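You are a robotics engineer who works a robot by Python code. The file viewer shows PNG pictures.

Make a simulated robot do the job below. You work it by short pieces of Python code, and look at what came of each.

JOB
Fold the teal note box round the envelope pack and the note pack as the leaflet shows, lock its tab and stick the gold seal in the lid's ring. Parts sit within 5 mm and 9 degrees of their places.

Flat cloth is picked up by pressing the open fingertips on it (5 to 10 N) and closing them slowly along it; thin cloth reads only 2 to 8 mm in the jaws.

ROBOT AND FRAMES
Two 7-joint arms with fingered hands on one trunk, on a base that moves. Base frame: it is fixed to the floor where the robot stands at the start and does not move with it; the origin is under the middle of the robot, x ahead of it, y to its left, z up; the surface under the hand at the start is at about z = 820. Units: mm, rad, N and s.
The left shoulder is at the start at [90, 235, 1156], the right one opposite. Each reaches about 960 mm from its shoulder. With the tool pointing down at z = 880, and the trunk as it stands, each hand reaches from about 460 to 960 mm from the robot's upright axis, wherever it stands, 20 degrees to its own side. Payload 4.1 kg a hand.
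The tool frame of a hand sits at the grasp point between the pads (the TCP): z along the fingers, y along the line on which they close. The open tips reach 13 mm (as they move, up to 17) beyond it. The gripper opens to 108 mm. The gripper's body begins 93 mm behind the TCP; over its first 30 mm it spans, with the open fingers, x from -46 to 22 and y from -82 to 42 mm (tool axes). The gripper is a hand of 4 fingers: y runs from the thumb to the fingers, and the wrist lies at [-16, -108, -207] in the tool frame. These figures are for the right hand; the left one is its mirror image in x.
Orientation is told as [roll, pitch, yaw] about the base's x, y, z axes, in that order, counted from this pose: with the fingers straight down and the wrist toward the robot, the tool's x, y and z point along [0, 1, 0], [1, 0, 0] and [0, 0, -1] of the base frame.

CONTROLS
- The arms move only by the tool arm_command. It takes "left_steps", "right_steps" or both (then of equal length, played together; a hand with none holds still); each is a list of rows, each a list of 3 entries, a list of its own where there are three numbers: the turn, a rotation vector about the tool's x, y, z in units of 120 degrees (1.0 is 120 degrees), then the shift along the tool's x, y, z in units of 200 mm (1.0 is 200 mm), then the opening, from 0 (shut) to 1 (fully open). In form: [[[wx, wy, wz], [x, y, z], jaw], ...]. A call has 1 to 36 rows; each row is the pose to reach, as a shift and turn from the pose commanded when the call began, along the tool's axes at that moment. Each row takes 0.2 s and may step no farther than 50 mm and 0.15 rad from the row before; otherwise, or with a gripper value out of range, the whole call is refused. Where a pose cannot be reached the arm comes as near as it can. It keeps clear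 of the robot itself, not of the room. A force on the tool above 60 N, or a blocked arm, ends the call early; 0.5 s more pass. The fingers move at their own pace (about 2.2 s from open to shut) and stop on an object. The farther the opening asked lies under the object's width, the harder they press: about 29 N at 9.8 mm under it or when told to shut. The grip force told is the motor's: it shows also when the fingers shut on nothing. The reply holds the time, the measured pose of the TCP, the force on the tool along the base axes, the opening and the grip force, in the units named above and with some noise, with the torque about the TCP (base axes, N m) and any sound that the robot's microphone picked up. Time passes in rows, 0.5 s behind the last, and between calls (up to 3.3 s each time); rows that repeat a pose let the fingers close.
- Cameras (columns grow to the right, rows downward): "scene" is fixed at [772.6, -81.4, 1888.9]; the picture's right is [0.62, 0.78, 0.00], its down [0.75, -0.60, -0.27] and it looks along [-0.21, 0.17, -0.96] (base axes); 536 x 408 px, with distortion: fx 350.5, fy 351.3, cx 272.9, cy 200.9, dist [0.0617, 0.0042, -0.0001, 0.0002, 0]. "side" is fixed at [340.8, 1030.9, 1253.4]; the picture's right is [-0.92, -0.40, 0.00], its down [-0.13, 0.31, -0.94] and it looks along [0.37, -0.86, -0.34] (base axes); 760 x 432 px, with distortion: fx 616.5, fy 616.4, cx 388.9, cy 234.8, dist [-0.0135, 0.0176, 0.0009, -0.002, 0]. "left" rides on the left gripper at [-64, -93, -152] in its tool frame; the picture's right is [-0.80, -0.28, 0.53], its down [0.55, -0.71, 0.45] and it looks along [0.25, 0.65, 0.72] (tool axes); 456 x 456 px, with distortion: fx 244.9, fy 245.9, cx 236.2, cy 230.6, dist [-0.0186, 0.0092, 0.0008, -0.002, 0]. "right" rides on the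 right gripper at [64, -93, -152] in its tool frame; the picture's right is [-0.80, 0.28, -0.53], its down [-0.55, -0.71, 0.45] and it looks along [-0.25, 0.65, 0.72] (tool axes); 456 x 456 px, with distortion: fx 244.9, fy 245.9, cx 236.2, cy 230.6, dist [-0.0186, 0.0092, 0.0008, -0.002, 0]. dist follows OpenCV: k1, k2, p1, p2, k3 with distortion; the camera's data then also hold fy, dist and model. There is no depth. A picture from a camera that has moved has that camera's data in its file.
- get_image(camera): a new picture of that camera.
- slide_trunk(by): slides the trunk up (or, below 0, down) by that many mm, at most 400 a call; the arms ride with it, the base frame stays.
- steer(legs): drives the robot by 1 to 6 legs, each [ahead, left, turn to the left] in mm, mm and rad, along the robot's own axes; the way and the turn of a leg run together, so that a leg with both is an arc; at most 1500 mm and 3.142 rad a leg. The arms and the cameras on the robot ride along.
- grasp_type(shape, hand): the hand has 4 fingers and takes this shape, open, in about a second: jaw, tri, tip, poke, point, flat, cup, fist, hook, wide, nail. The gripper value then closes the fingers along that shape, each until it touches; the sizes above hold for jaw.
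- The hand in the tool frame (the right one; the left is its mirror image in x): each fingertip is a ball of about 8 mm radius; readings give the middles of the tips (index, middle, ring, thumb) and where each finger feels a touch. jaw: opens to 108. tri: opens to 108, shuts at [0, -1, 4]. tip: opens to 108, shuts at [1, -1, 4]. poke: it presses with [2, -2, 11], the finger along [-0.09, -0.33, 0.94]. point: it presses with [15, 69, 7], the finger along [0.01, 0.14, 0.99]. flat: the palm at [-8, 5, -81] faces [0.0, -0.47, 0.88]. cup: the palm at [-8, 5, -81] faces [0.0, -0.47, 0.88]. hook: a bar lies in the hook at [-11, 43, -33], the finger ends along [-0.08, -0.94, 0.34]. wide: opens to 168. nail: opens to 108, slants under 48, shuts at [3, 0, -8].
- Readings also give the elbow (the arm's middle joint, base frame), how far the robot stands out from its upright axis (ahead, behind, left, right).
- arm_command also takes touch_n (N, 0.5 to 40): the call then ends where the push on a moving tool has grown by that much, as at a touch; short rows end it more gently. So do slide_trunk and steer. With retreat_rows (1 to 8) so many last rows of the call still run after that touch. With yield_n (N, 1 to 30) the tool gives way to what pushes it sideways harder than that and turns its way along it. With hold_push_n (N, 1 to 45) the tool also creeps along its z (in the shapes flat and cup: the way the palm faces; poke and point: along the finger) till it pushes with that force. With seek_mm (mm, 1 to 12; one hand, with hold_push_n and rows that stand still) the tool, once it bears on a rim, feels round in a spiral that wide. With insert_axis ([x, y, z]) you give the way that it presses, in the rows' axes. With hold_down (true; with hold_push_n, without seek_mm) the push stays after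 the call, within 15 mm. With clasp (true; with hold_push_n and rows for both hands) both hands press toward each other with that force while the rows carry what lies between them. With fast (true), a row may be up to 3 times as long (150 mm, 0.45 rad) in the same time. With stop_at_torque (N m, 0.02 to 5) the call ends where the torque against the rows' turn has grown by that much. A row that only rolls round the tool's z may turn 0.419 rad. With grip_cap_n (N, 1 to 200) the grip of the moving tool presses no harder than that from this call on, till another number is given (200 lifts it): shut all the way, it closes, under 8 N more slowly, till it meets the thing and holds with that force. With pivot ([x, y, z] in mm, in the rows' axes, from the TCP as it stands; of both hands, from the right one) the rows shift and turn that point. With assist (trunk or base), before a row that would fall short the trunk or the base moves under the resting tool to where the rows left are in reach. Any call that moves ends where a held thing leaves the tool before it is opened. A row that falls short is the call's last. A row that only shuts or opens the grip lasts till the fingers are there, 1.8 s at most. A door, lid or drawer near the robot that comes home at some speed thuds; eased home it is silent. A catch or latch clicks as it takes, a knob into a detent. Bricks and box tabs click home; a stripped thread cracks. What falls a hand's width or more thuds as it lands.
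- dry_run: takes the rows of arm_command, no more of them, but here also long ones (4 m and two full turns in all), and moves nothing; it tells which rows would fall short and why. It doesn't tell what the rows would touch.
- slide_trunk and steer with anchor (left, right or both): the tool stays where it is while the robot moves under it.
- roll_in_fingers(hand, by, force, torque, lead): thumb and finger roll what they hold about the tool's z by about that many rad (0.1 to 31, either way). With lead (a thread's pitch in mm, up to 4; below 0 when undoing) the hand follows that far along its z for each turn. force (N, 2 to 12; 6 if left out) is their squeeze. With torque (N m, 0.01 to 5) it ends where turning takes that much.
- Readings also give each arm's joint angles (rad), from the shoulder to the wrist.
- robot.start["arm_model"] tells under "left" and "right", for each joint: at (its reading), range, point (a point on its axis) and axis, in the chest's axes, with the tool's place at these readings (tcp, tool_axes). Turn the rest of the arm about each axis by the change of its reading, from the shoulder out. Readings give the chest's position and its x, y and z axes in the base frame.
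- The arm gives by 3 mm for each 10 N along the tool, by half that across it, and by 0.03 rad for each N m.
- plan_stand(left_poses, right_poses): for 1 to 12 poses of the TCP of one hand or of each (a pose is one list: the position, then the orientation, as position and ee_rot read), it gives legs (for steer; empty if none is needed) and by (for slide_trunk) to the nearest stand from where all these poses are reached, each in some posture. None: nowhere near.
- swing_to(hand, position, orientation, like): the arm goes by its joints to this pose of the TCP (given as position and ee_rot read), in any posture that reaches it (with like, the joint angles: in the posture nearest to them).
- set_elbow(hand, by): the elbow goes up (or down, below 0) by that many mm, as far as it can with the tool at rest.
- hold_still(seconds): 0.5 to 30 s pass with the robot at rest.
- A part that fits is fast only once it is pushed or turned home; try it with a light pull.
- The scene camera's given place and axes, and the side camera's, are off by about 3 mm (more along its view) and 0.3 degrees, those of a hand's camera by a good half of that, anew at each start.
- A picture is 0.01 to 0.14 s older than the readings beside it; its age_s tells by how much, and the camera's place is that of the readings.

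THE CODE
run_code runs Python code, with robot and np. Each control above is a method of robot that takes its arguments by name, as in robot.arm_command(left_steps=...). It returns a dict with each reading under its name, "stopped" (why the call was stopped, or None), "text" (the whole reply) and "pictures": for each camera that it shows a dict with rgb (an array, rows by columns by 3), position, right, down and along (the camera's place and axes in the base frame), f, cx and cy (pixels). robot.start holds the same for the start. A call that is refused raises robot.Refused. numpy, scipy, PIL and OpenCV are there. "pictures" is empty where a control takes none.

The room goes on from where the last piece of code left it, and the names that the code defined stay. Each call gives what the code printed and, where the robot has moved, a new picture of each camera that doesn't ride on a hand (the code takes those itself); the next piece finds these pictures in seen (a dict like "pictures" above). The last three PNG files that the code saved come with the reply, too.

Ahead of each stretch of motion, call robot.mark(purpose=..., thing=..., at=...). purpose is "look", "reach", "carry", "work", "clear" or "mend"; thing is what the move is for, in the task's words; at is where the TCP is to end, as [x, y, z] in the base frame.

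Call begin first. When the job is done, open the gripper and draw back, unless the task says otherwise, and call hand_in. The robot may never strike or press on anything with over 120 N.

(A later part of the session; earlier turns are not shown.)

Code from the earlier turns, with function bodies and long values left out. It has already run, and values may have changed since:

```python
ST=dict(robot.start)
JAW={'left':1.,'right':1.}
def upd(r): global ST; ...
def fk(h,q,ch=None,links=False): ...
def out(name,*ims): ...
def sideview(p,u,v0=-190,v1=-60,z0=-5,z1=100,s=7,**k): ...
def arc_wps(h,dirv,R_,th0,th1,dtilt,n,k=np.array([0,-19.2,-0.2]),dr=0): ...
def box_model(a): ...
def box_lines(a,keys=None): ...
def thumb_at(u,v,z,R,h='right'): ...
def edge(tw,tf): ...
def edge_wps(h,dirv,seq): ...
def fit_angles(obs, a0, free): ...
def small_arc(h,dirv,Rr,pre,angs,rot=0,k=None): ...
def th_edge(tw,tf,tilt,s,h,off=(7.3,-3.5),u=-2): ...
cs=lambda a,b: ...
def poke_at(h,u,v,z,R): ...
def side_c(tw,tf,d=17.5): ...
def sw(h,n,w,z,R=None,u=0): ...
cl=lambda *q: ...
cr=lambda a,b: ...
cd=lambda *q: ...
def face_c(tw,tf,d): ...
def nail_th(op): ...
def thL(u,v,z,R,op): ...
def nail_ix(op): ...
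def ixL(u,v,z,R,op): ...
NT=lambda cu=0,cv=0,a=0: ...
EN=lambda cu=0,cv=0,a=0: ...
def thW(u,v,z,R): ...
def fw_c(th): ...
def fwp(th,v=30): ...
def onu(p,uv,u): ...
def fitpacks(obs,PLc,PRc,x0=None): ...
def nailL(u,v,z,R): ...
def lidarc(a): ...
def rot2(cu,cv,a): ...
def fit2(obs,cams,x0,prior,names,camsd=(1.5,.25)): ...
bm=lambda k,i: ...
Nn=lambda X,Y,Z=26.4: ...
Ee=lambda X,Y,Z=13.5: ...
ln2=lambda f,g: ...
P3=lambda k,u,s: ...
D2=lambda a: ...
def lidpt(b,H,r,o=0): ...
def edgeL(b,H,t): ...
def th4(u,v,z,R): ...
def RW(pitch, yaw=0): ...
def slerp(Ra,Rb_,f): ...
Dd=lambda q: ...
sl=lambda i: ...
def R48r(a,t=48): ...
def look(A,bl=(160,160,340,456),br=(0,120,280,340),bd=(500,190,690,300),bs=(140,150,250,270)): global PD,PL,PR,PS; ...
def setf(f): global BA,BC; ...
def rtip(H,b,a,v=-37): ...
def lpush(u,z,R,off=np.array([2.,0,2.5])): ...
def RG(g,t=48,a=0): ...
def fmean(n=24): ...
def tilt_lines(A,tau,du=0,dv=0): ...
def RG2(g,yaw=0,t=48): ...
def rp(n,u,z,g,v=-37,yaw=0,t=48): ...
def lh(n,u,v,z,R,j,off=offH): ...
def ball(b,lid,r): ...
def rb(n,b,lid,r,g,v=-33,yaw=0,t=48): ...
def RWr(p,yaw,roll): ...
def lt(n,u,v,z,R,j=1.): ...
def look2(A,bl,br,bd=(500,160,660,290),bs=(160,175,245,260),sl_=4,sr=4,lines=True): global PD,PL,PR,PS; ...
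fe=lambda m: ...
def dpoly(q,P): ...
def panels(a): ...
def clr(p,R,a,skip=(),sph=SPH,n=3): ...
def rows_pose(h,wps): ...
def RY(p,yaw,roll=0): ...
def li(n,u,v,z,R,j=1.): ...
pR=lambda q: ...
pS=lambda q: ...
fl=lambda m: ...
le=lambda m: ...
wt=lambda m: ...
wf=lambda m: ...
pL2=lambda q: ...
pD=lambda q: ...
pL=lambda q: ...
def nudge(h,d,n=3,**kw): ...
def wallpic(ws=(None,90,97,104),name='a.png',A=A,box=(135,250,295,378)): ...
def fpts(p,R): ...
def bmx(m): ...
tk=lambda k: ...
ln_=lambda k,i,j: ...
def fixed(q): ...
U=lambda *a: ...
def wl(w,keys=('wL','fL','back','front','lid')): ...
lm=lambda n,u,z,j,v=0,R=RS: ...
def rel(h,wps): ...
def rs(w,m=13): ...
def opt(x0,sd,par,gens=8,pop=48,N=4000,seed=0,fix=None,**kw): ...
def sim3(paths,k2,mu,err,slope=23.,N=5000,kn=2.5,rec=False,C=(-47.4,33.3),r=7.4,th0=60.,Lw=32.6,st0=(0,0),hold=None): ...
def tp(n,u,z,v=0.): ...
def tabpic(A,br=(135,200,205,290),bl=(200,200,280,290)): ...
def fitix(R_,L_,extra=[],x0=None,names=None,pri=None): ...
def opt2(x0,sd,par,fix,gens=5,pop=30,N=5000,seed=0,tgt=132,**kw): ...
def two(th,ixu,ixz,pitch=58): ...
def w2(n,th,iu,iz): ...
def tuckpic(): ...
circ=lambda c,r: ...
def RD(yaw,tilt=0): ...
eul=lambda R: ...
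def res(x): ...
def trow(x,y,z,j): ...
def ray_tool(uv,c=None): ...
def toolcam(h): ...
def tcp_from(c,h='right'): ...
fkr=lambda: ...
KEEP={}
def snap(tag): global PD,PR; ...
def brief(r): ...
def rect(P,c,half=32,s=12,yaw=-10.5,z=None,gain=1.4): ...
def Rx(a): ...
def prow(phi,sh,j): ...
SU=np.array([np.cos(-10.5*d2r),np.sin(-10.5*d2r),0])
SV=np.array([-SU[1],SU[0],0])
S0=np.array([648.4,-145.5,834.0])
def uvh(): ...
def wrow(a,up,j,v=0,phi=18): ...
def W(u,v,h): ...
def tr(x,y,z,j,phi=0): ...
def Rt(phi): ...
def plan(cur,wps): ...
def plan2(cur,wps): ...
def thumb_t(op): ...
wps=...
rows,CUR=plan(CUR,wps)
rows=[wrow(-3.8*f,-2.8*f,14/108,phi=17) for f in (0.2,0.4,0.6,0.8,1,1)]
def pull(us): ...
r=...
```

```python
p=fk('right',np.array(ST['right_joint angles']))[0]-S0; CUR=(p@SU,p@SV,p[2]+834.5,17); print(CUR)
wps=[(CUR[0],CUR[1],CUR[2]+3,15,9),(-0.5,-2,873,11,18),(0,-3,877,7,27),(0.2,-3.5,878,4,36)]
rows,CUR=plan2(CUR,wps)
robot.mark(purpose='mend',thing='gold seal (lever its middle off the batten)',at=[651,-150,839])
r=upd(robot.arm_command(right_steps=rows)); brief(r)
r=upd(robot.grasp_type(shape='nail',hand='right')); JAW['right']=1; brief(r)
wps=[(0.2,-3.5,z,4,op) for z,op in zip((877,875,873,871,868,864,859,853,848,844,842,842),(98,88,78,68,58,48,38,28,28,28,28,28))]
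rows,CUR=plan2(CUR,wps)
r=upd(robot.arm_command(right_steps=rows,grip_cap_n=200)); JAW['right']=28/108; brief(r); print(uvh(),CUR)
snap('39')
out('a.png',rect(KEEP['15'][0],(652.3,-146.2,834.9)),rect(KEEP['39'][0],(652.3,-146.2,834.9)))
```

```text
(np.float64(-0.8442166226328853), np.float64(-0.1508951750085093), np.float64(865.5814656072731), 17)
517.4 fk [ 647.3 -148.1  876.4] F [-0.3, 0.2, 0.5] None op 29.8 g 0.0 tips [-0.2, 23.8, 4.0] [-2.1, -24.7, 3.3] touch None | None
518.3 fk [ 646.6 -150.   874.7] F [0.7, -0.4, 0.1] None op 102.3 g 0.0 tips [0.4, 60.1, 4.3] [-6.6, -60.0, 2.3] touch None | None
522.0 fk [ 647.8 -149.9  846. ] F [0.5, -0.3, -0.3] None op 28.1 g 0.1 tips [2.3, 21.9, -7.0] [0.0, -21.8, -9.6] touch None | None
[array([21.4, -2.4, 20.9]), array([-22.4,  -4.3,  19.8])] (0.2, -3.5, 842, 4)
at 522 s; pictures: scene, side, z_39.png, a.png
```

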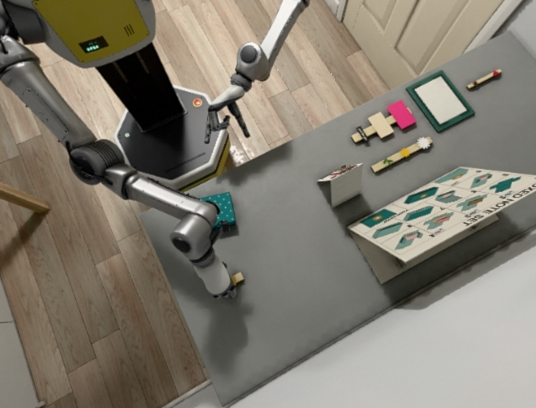

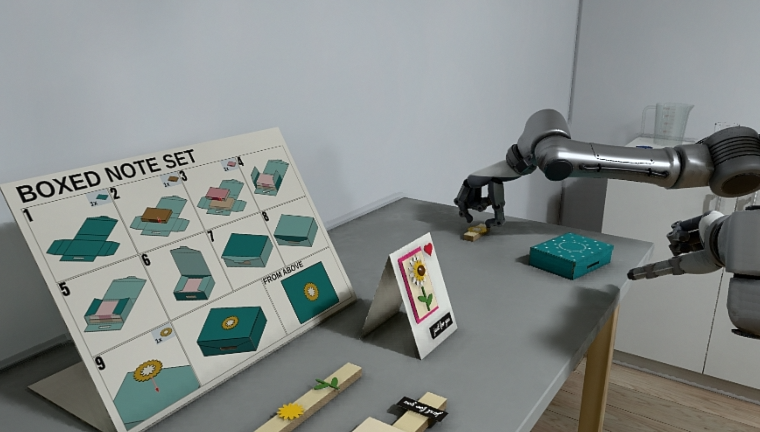

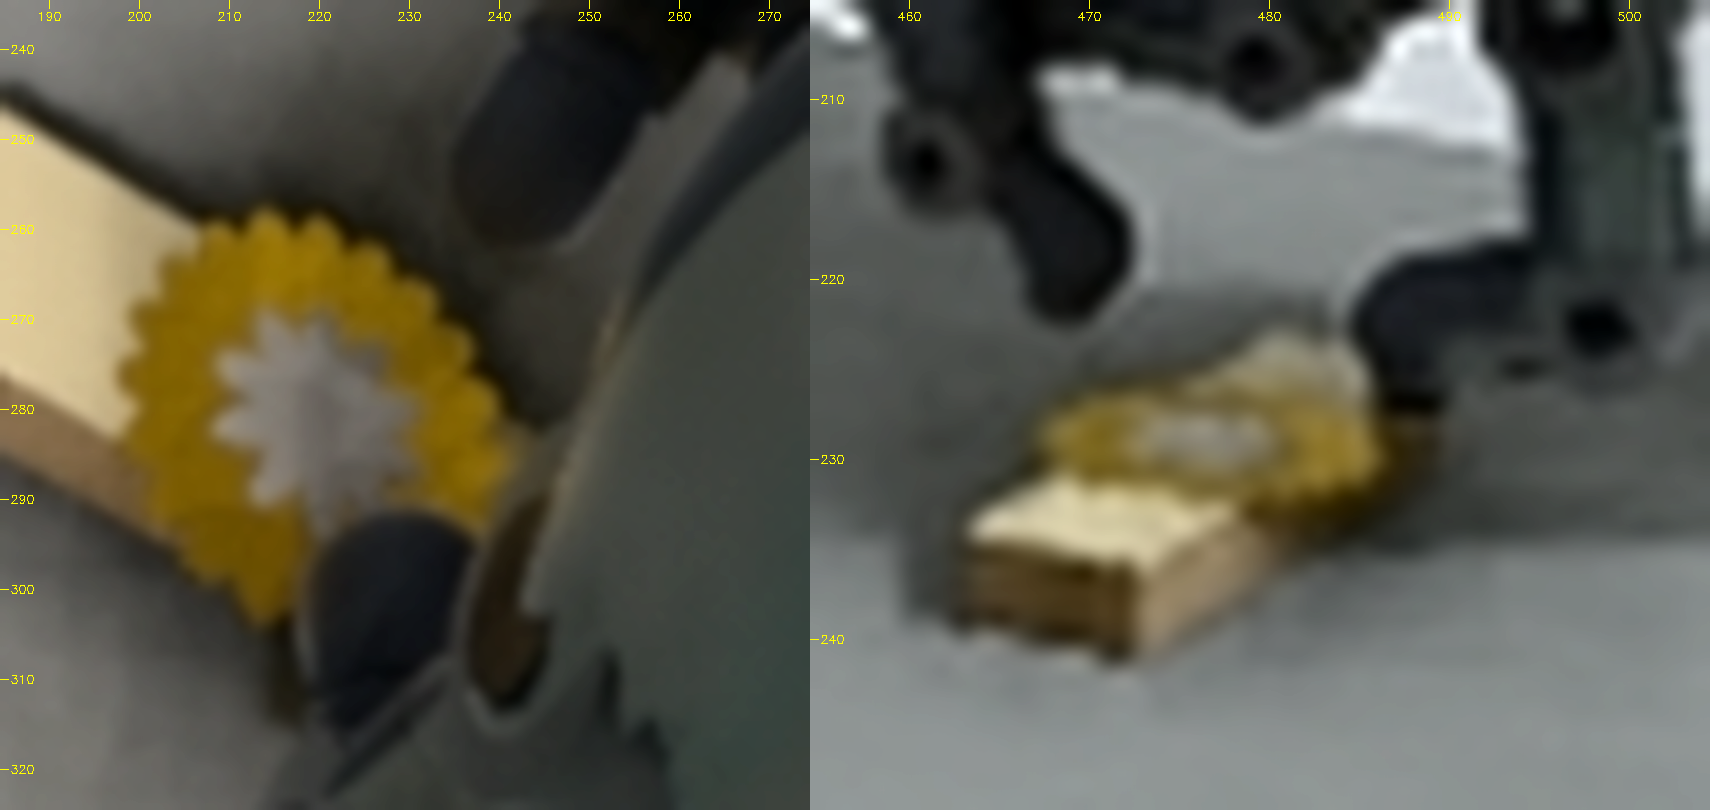

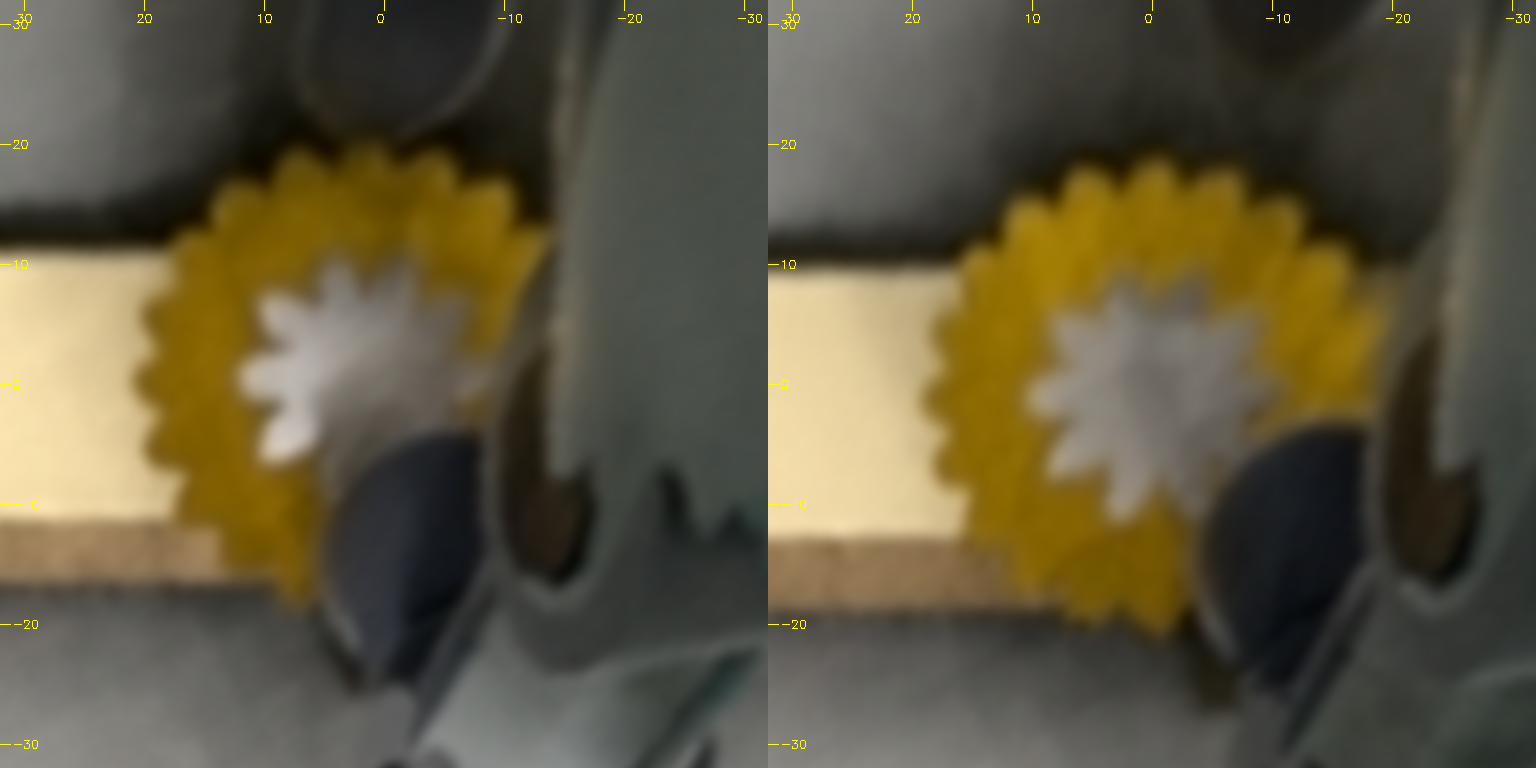

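```python
CUR=(0.2,-4.2,845,4)
robot.mark(purpose='work',thing='gold seal (lever its middle off the batten)',at=[652,-149,833])
wps=[(0.6,-3.3,841.5,5.5,28),(0.6,-3,838,5.5,28)]+[(0.6-0.12*d,-3,838-d,5.5,28) for d in (2,4,6,8,10,12,14)]+[(0.6-0.12*14,-3,824,5.5,28)]*2
rows,CUR=plan2(CUR,wps)
r=upd(robot.arm_command(right_steps=rows)); brief(r); print(uvh(),CUR)
snap('40')
if r['right_ft_force'][2]>12:
    n=(40-r['right_ft_force'][2])*0.58
    wps=[(CUR[0]-0.12*d,-3,CUR[2]-d,5.5,28) for d in np.linspace(n/6,n,6)]; wps+=[wps[-1]]*2
    rows,CUR=plan2(CUR,wps)
    r=upd(robot.arm_command(right_steps=rows)); brief(r); print(uvh(),CUR)
    snap('41')
    out('a.png',rect(KEEP['40'][0],(652.3,-146.2,834.9)),rect(KEEP['41'][0],(652.3,-146.2,834.9)))
```

```text
524.6 fk [ 646.6 -148.3  837.1] F [-3.4, -1.9, 20.1] [-3.76, -2.51, 19.73] op 28.0 g 0.2 tips [2.3, 21.9, -7.0] [-0.3, -20.7, -9.7] touch [None, None, None, [5.3, -16.0, -1.5]] | None
[array([19.7, -0.9, 12.4]), array([-22.9,  -3.3,  10.5])] (-1.08, -3, 824, 5.5)
526.6 fk [ 645.8 -149.1  836. ] F [-2.2, -4.8, 36.4] [-2.74, -4.65, 37.21] op 29.4 g 0.0 tips [1.9, 22.0, -7.9] [-0.4, -19.5, -10.5] touch [[5.0, 19.0, 0.5], None, None, [5.4, -15.2, -2.1]] | None
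[array([19.1, -2.3, 12.3]), array([-22.4,  -4.5,  10.2])] (np.float64(-2.4650399999999997), -3, np.float64(812.458), 5.5)
at 527 s; pictures: scene, side, z_40.png, z_41.png, a.png
```

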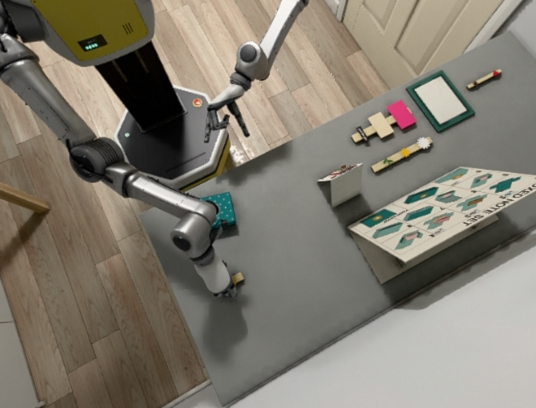

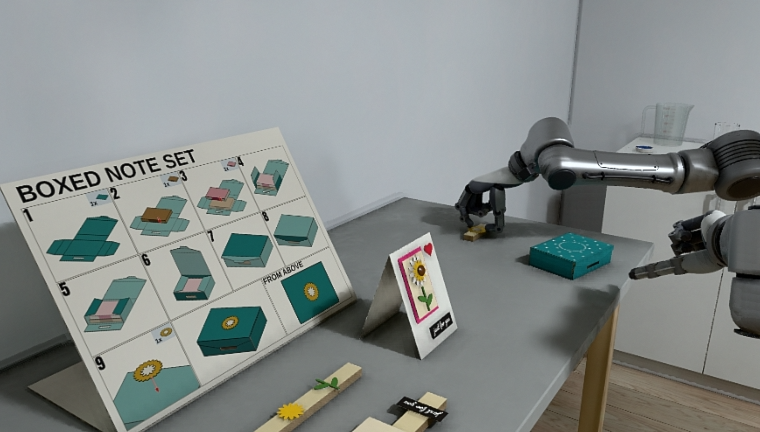

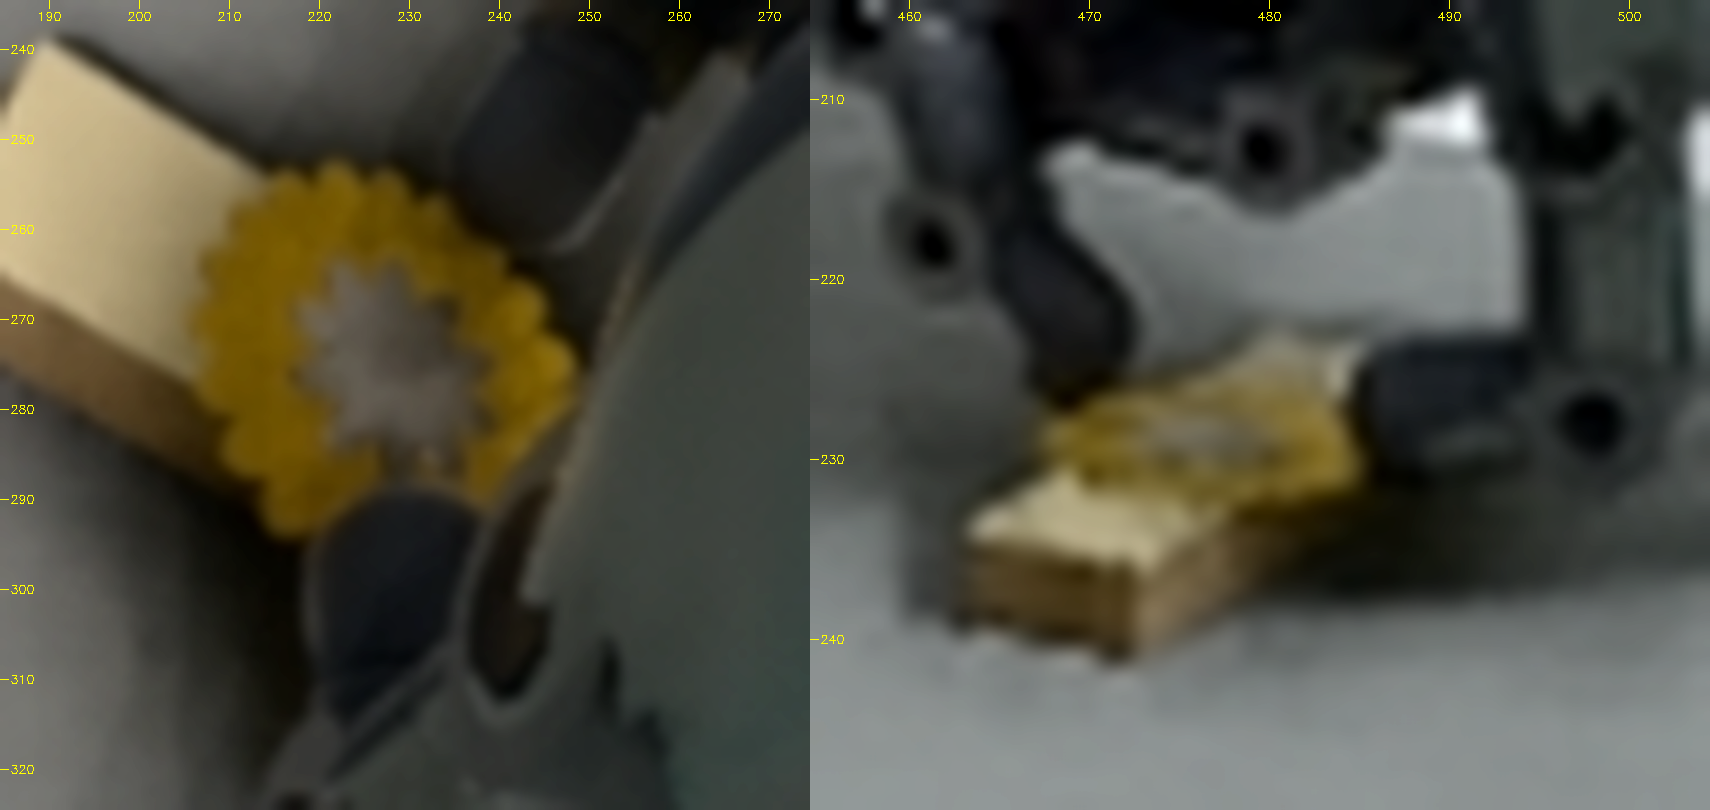

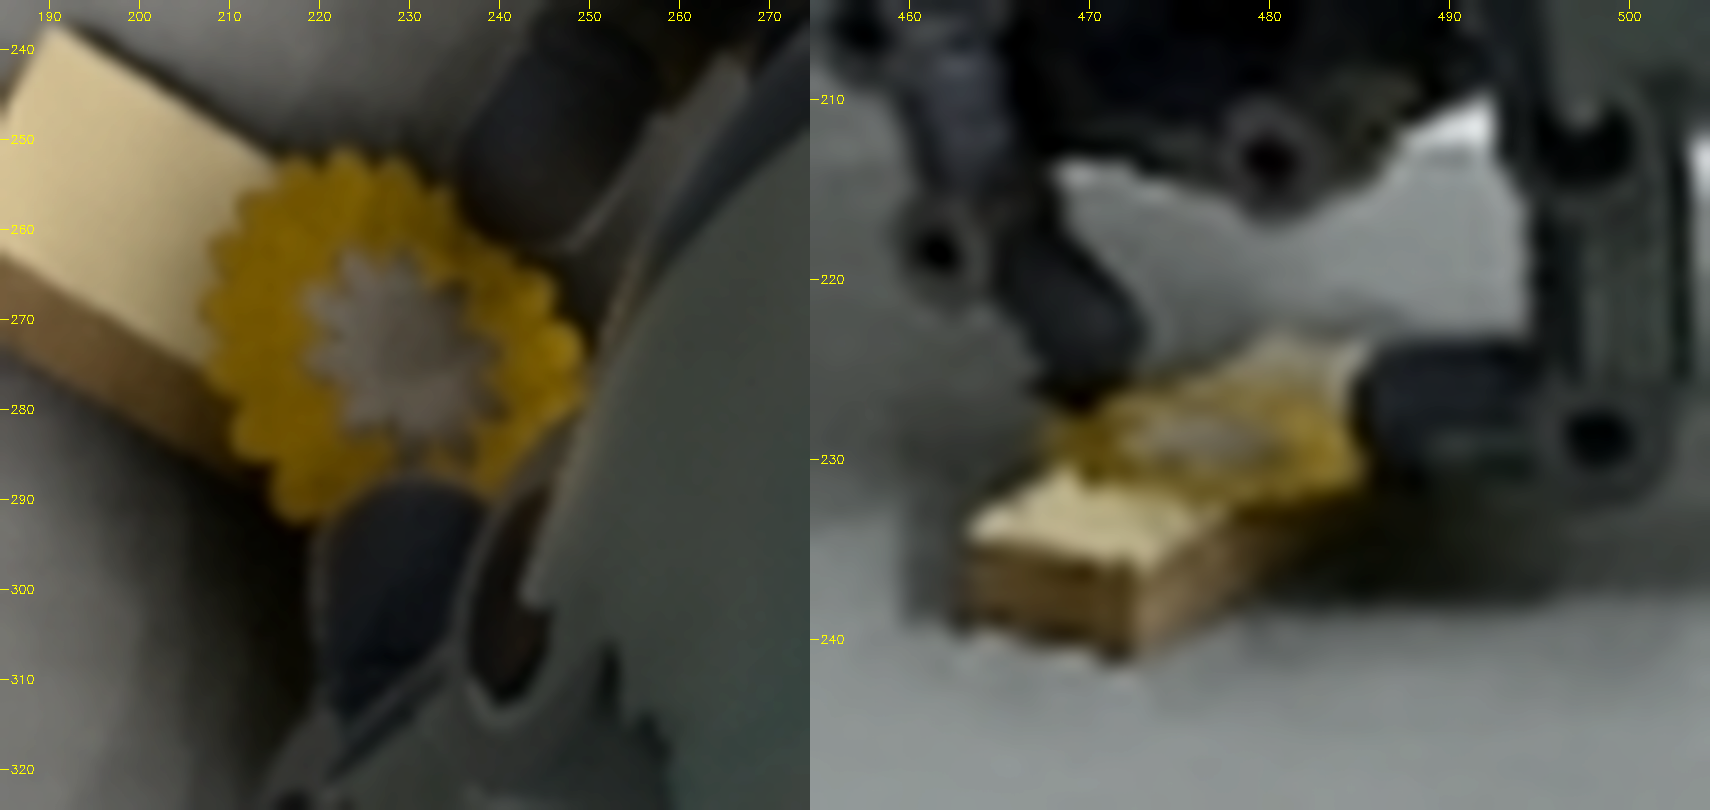

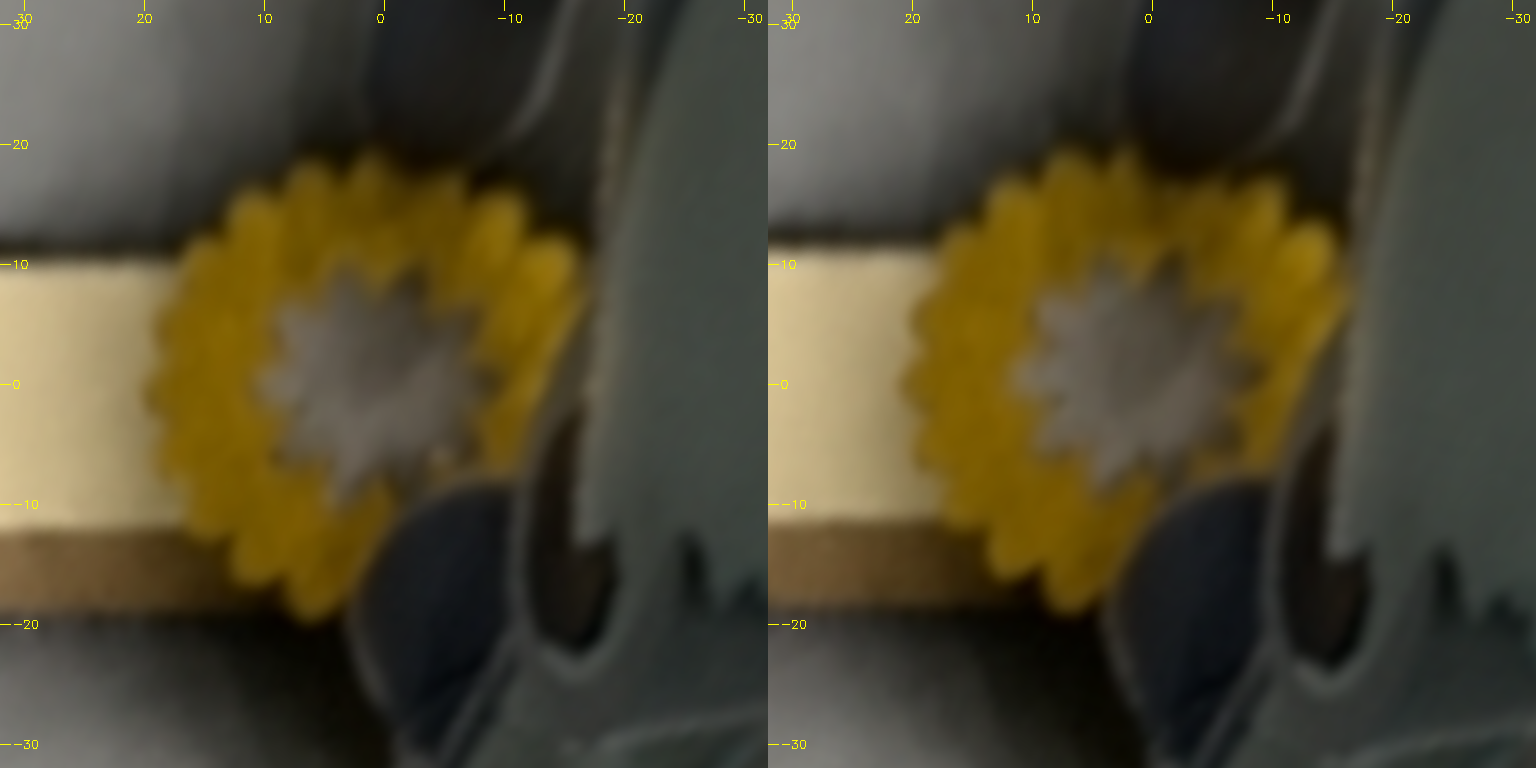

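```python
robot.mark(purpose='mend',thing='gold seal',at=[652.6,-146,824])
wps=[(-1.5,-3,822,5.5,28),(-0.5,-2.5,832,5,28),(0.3,-2,840,4,30),(0.7,-1,843,3,38),(0.7,-0.5,842,2,46),(0.7,-0.3,837,1.5,46),(0.7,-0.3,832,1.5,46),(0.7,-0.3,830.5,1.5,46),(0.7,-0.3,830.5,1.5,46)]
rows,CUR=plan2(CUR,wps)
r=upd(robot.arm_command(right_steps=rows,grip_cap_n=200)); brief(r); print(uvh())
p=fk('right',np.array(ST['right_joint angles']))[0]-S0; e=np.array([p@SU,p@SV,p[2]+834])-np.array(CUR[:3]); print(e)
u0,v0,z0=0.9-0.6*e[0],-0.3-0.6*e[1],831.3-0.8*e[2]
wps=[(u0,v0,z0,1.5,30)]*3+[(u0,v0,z0-d,1.5,30) for d in (1,2,3.5,5,6.2,7,7,7)]
rows,CUR=plan2(CUR,wps)
r=upd(robot.arm_command(right_steps=rows,grip_cap_n=2)); JAW['right']=30/108; brief(r); print(uvh(),CUR)
snap('42')
```

```text
528.5 fk [ 649.7 -147.2  832.7] F [-0.3, 0.0, -0.6] None op 44.5 g 0.1 tips [0.0, 30.6, -7.9] [-2.8, -30.6, -8.9] touch None | None
[array([31.8, -1.7,  7.8]), array([-29.4,  -3.9,   6.4])]
[ 0.88 -1.09  2.22]
531.4 fk [ 649.7 -146.4  825.9] F [-0.5, 0.0, 0.7] [-1.6, 0.28, 2.56] op 30.6 g 0.1 tips [1.5, 23.0, -7.9] [-0.1, -25.3, -8.9] touch [None, None, None, [4.7, -20.2, -0.1]] | stopped in row 11 (right hand): the held thing left the tool; the commanded pose is now the measured one
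[array([24.1,  0.6,  0.7]), array([-24.2,  -0.4,  -0.2])] (np.float64(0.37323633172955084), np.float64(0.3519176581523799), np.float64(822.5200257911208), 1.5)
at 531 s; pictures: scene, side, z_42.png
```

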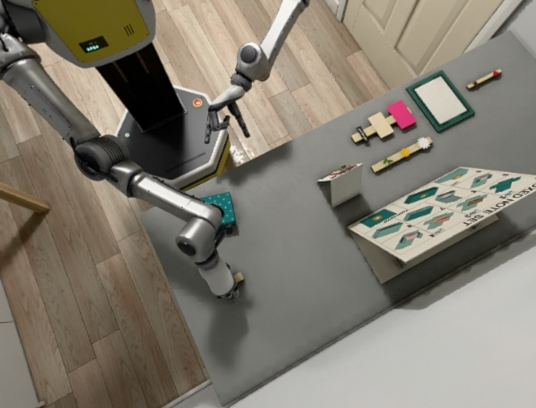

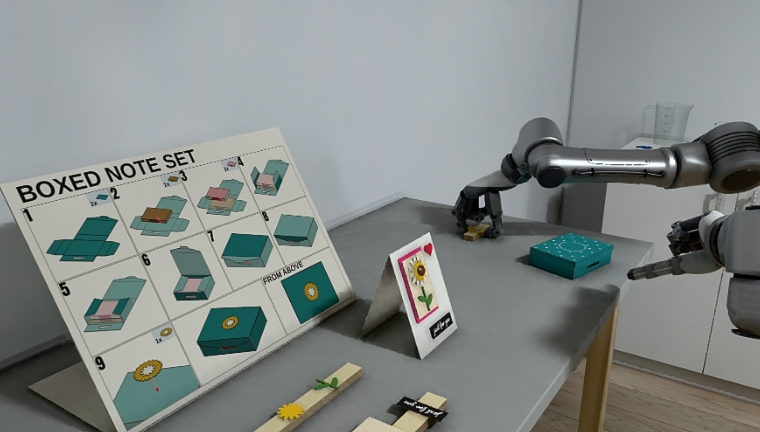

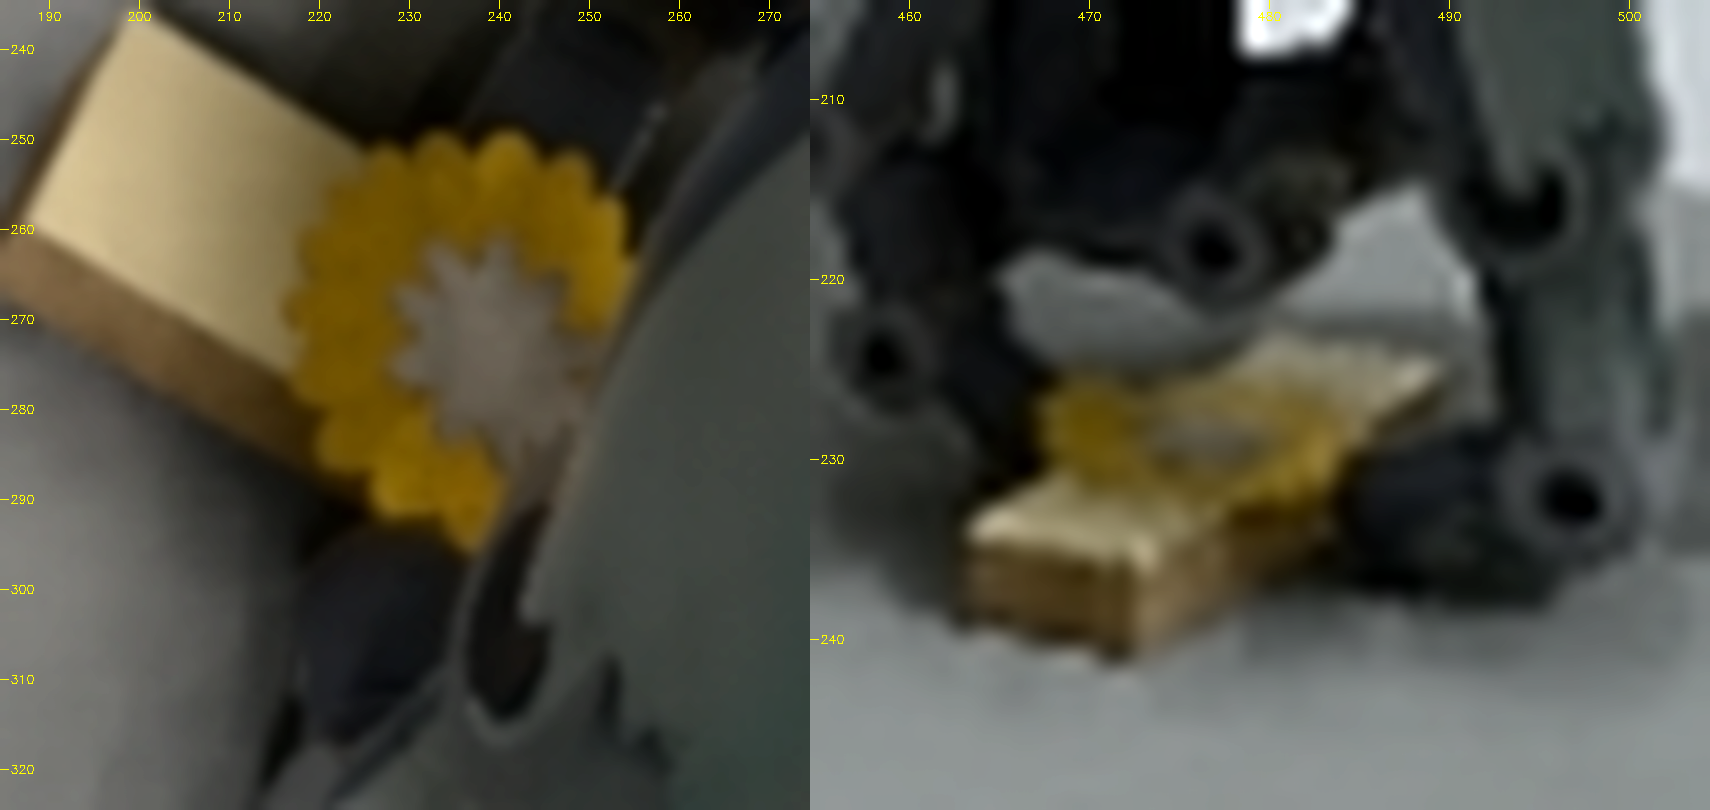

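```python
CUR=(1.2,-0.6,825.5,1.5)
wps=[(1.1,-0.5,826,1.5,38),(1,-0.4,828,1.5,44),(1,-0.4,831,1.5,44),(1,-0.4,831.5,1.5,44)]+[(1,-0.4,831.5,1.5,30)]*3+[(1,-0.4,831.5-d,1.5,30) for d in (1,2,3,4,5,5,5)]
rows,CUR=plan2(CUR,wps)
r=upd(robot.arm_command(right_steps=rows,grip_cap_n=2)); JAW['right']=30/108; brief(r); print(uvh(),CUR)
snap('43')
```

```text
535.2 fk [ 650.2 -145.8  827.2] F [0.6, -0.7, 0.0] [0.96, -0.18, 0.1] op 36.9 g 2.3 tips [1.7, 26.6, -8.2] [-0.8, -27.4, -9.5] touch [[1.2, 20.4, -9.0], None, None, [-0.7, -19.0, -10.8]] | None
[array([28. ,  1.4,  2.5]), array([-26. ,  -0.5,   1.6])] (1, -0.4, 826.5, 1.5)
at 535 s; pictures: scene, side, z_43.png
```

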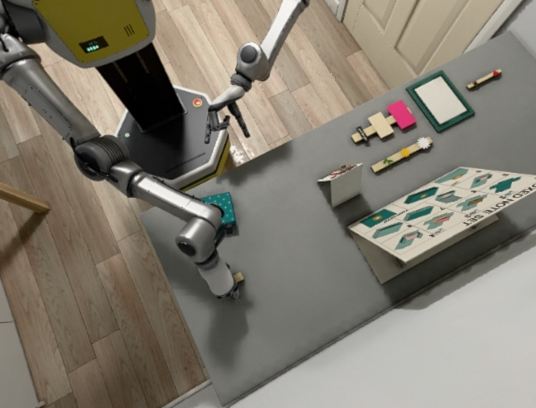

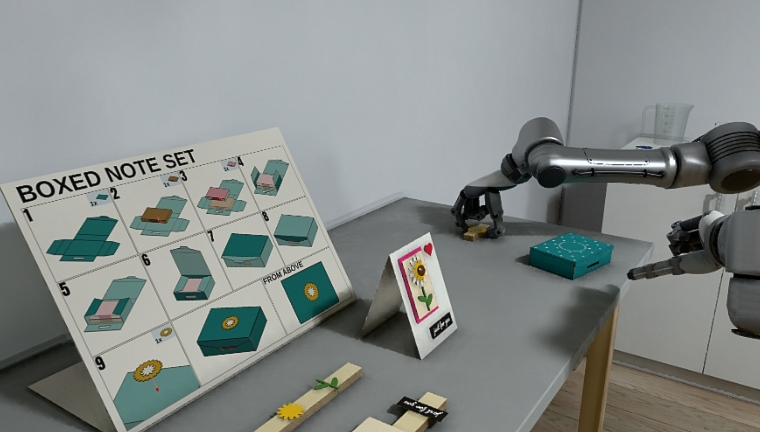

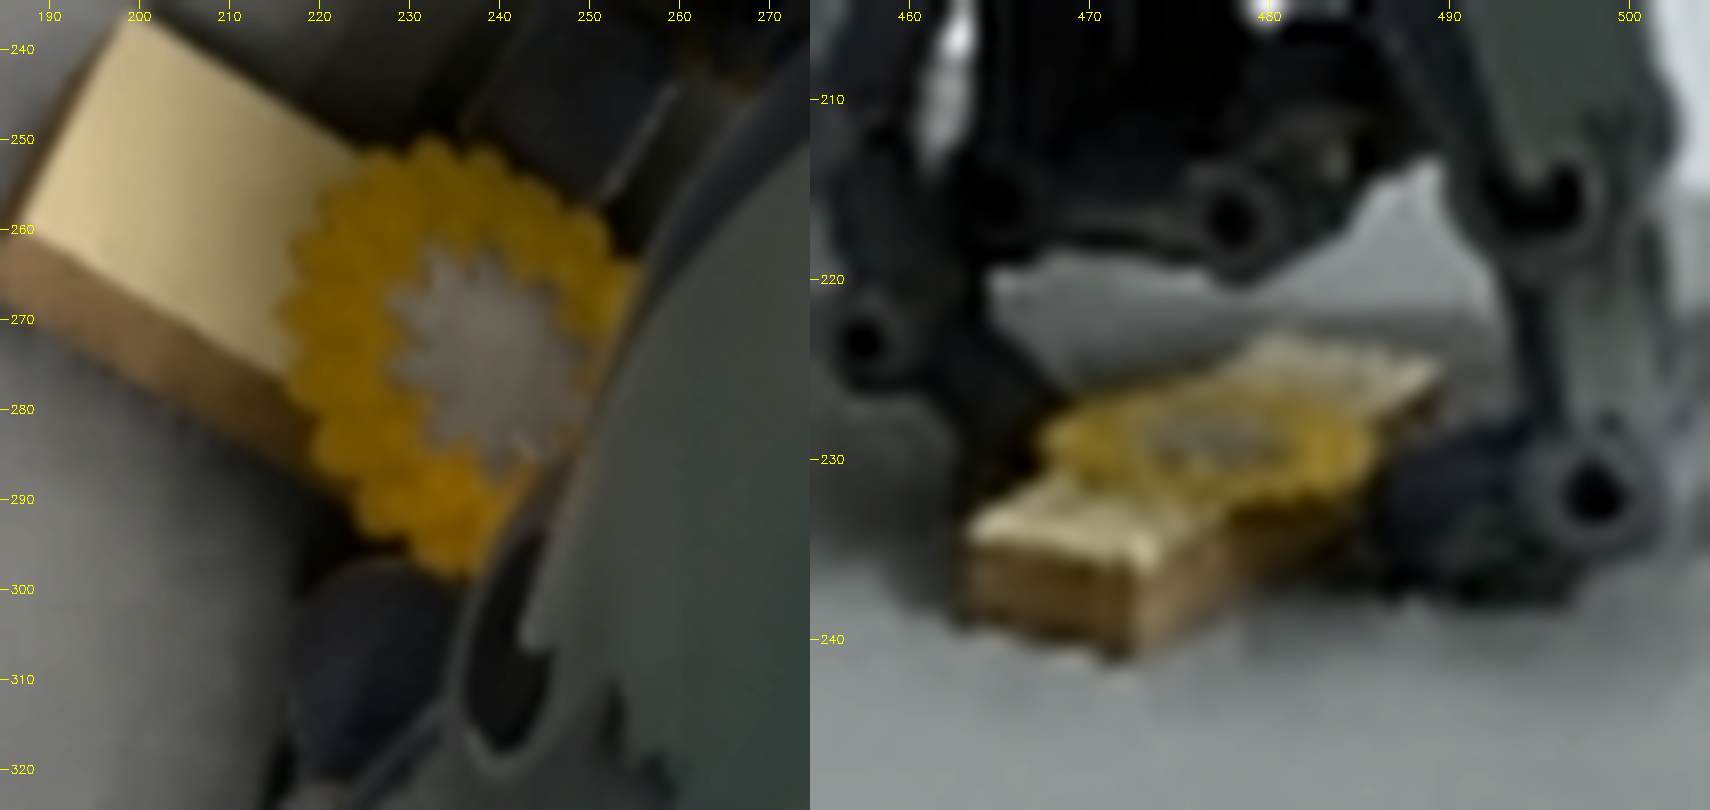

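```python
import inspect
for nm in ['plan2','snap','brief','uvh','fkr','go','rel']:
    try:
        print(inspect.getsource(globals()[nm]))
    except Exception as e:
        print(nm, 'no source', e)
print(CUR, JAW)
from PIL import Image
for c in ['right','side','scene']:
    p=robot.get_image(camera=c)
    print(type(p), p.keys() if hasattr(p,'keys') else None)
    pic=p['pictures'][c]
    im=Image.fromarray(pic['rgb']); im=im.resize((im.width*2,im.height*2),Image.LANCZOS); im.save(f'/tmp/now_{c}.png')
```

```text
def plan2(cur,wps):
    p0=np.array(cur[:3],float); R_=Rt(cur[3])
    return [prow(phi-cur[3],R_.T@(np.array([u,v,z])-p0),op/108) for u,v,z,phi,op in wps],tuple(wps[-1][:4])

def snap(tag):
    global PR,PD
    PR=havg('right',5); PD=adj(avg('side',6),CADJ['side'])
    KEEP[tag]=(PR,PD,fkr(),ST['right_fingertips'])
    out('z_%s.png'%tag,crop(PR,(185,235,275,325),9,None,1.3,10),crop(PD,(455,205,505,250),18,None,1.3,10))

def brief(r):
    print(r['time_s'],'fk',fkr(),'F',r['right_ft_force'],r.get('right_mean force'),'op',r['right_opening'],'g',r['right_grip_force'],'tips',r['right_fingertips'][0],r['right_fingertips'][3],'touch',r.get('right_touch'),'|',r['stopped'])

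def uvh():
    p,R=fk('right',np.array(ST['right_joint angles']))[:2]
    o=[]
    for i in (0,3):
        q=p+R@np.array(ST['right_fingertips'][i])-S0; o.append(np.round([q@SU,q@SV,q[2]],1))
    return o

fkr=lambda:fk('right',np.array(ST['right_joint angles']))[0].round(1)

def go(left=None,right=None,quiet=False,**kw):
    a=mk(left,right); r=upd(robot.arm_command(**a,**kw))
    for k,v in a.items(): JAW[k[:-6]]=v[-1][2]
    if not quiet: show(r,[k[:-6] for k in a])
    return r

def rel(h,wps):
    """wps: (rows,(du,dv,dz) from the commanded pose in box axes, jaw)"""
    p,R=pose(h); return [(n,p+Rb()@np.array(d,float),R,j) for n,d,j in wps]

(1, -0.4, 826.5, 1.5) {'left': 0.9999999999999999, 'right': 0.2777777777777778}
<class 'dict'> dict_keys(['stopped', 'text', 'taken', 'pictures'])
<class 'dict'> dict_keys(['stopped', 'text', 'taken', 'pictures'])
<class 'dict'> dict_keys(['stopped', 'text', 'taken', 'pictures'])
at 535 s; pictures: now_right.png, now_side.png, now_scene.png
```

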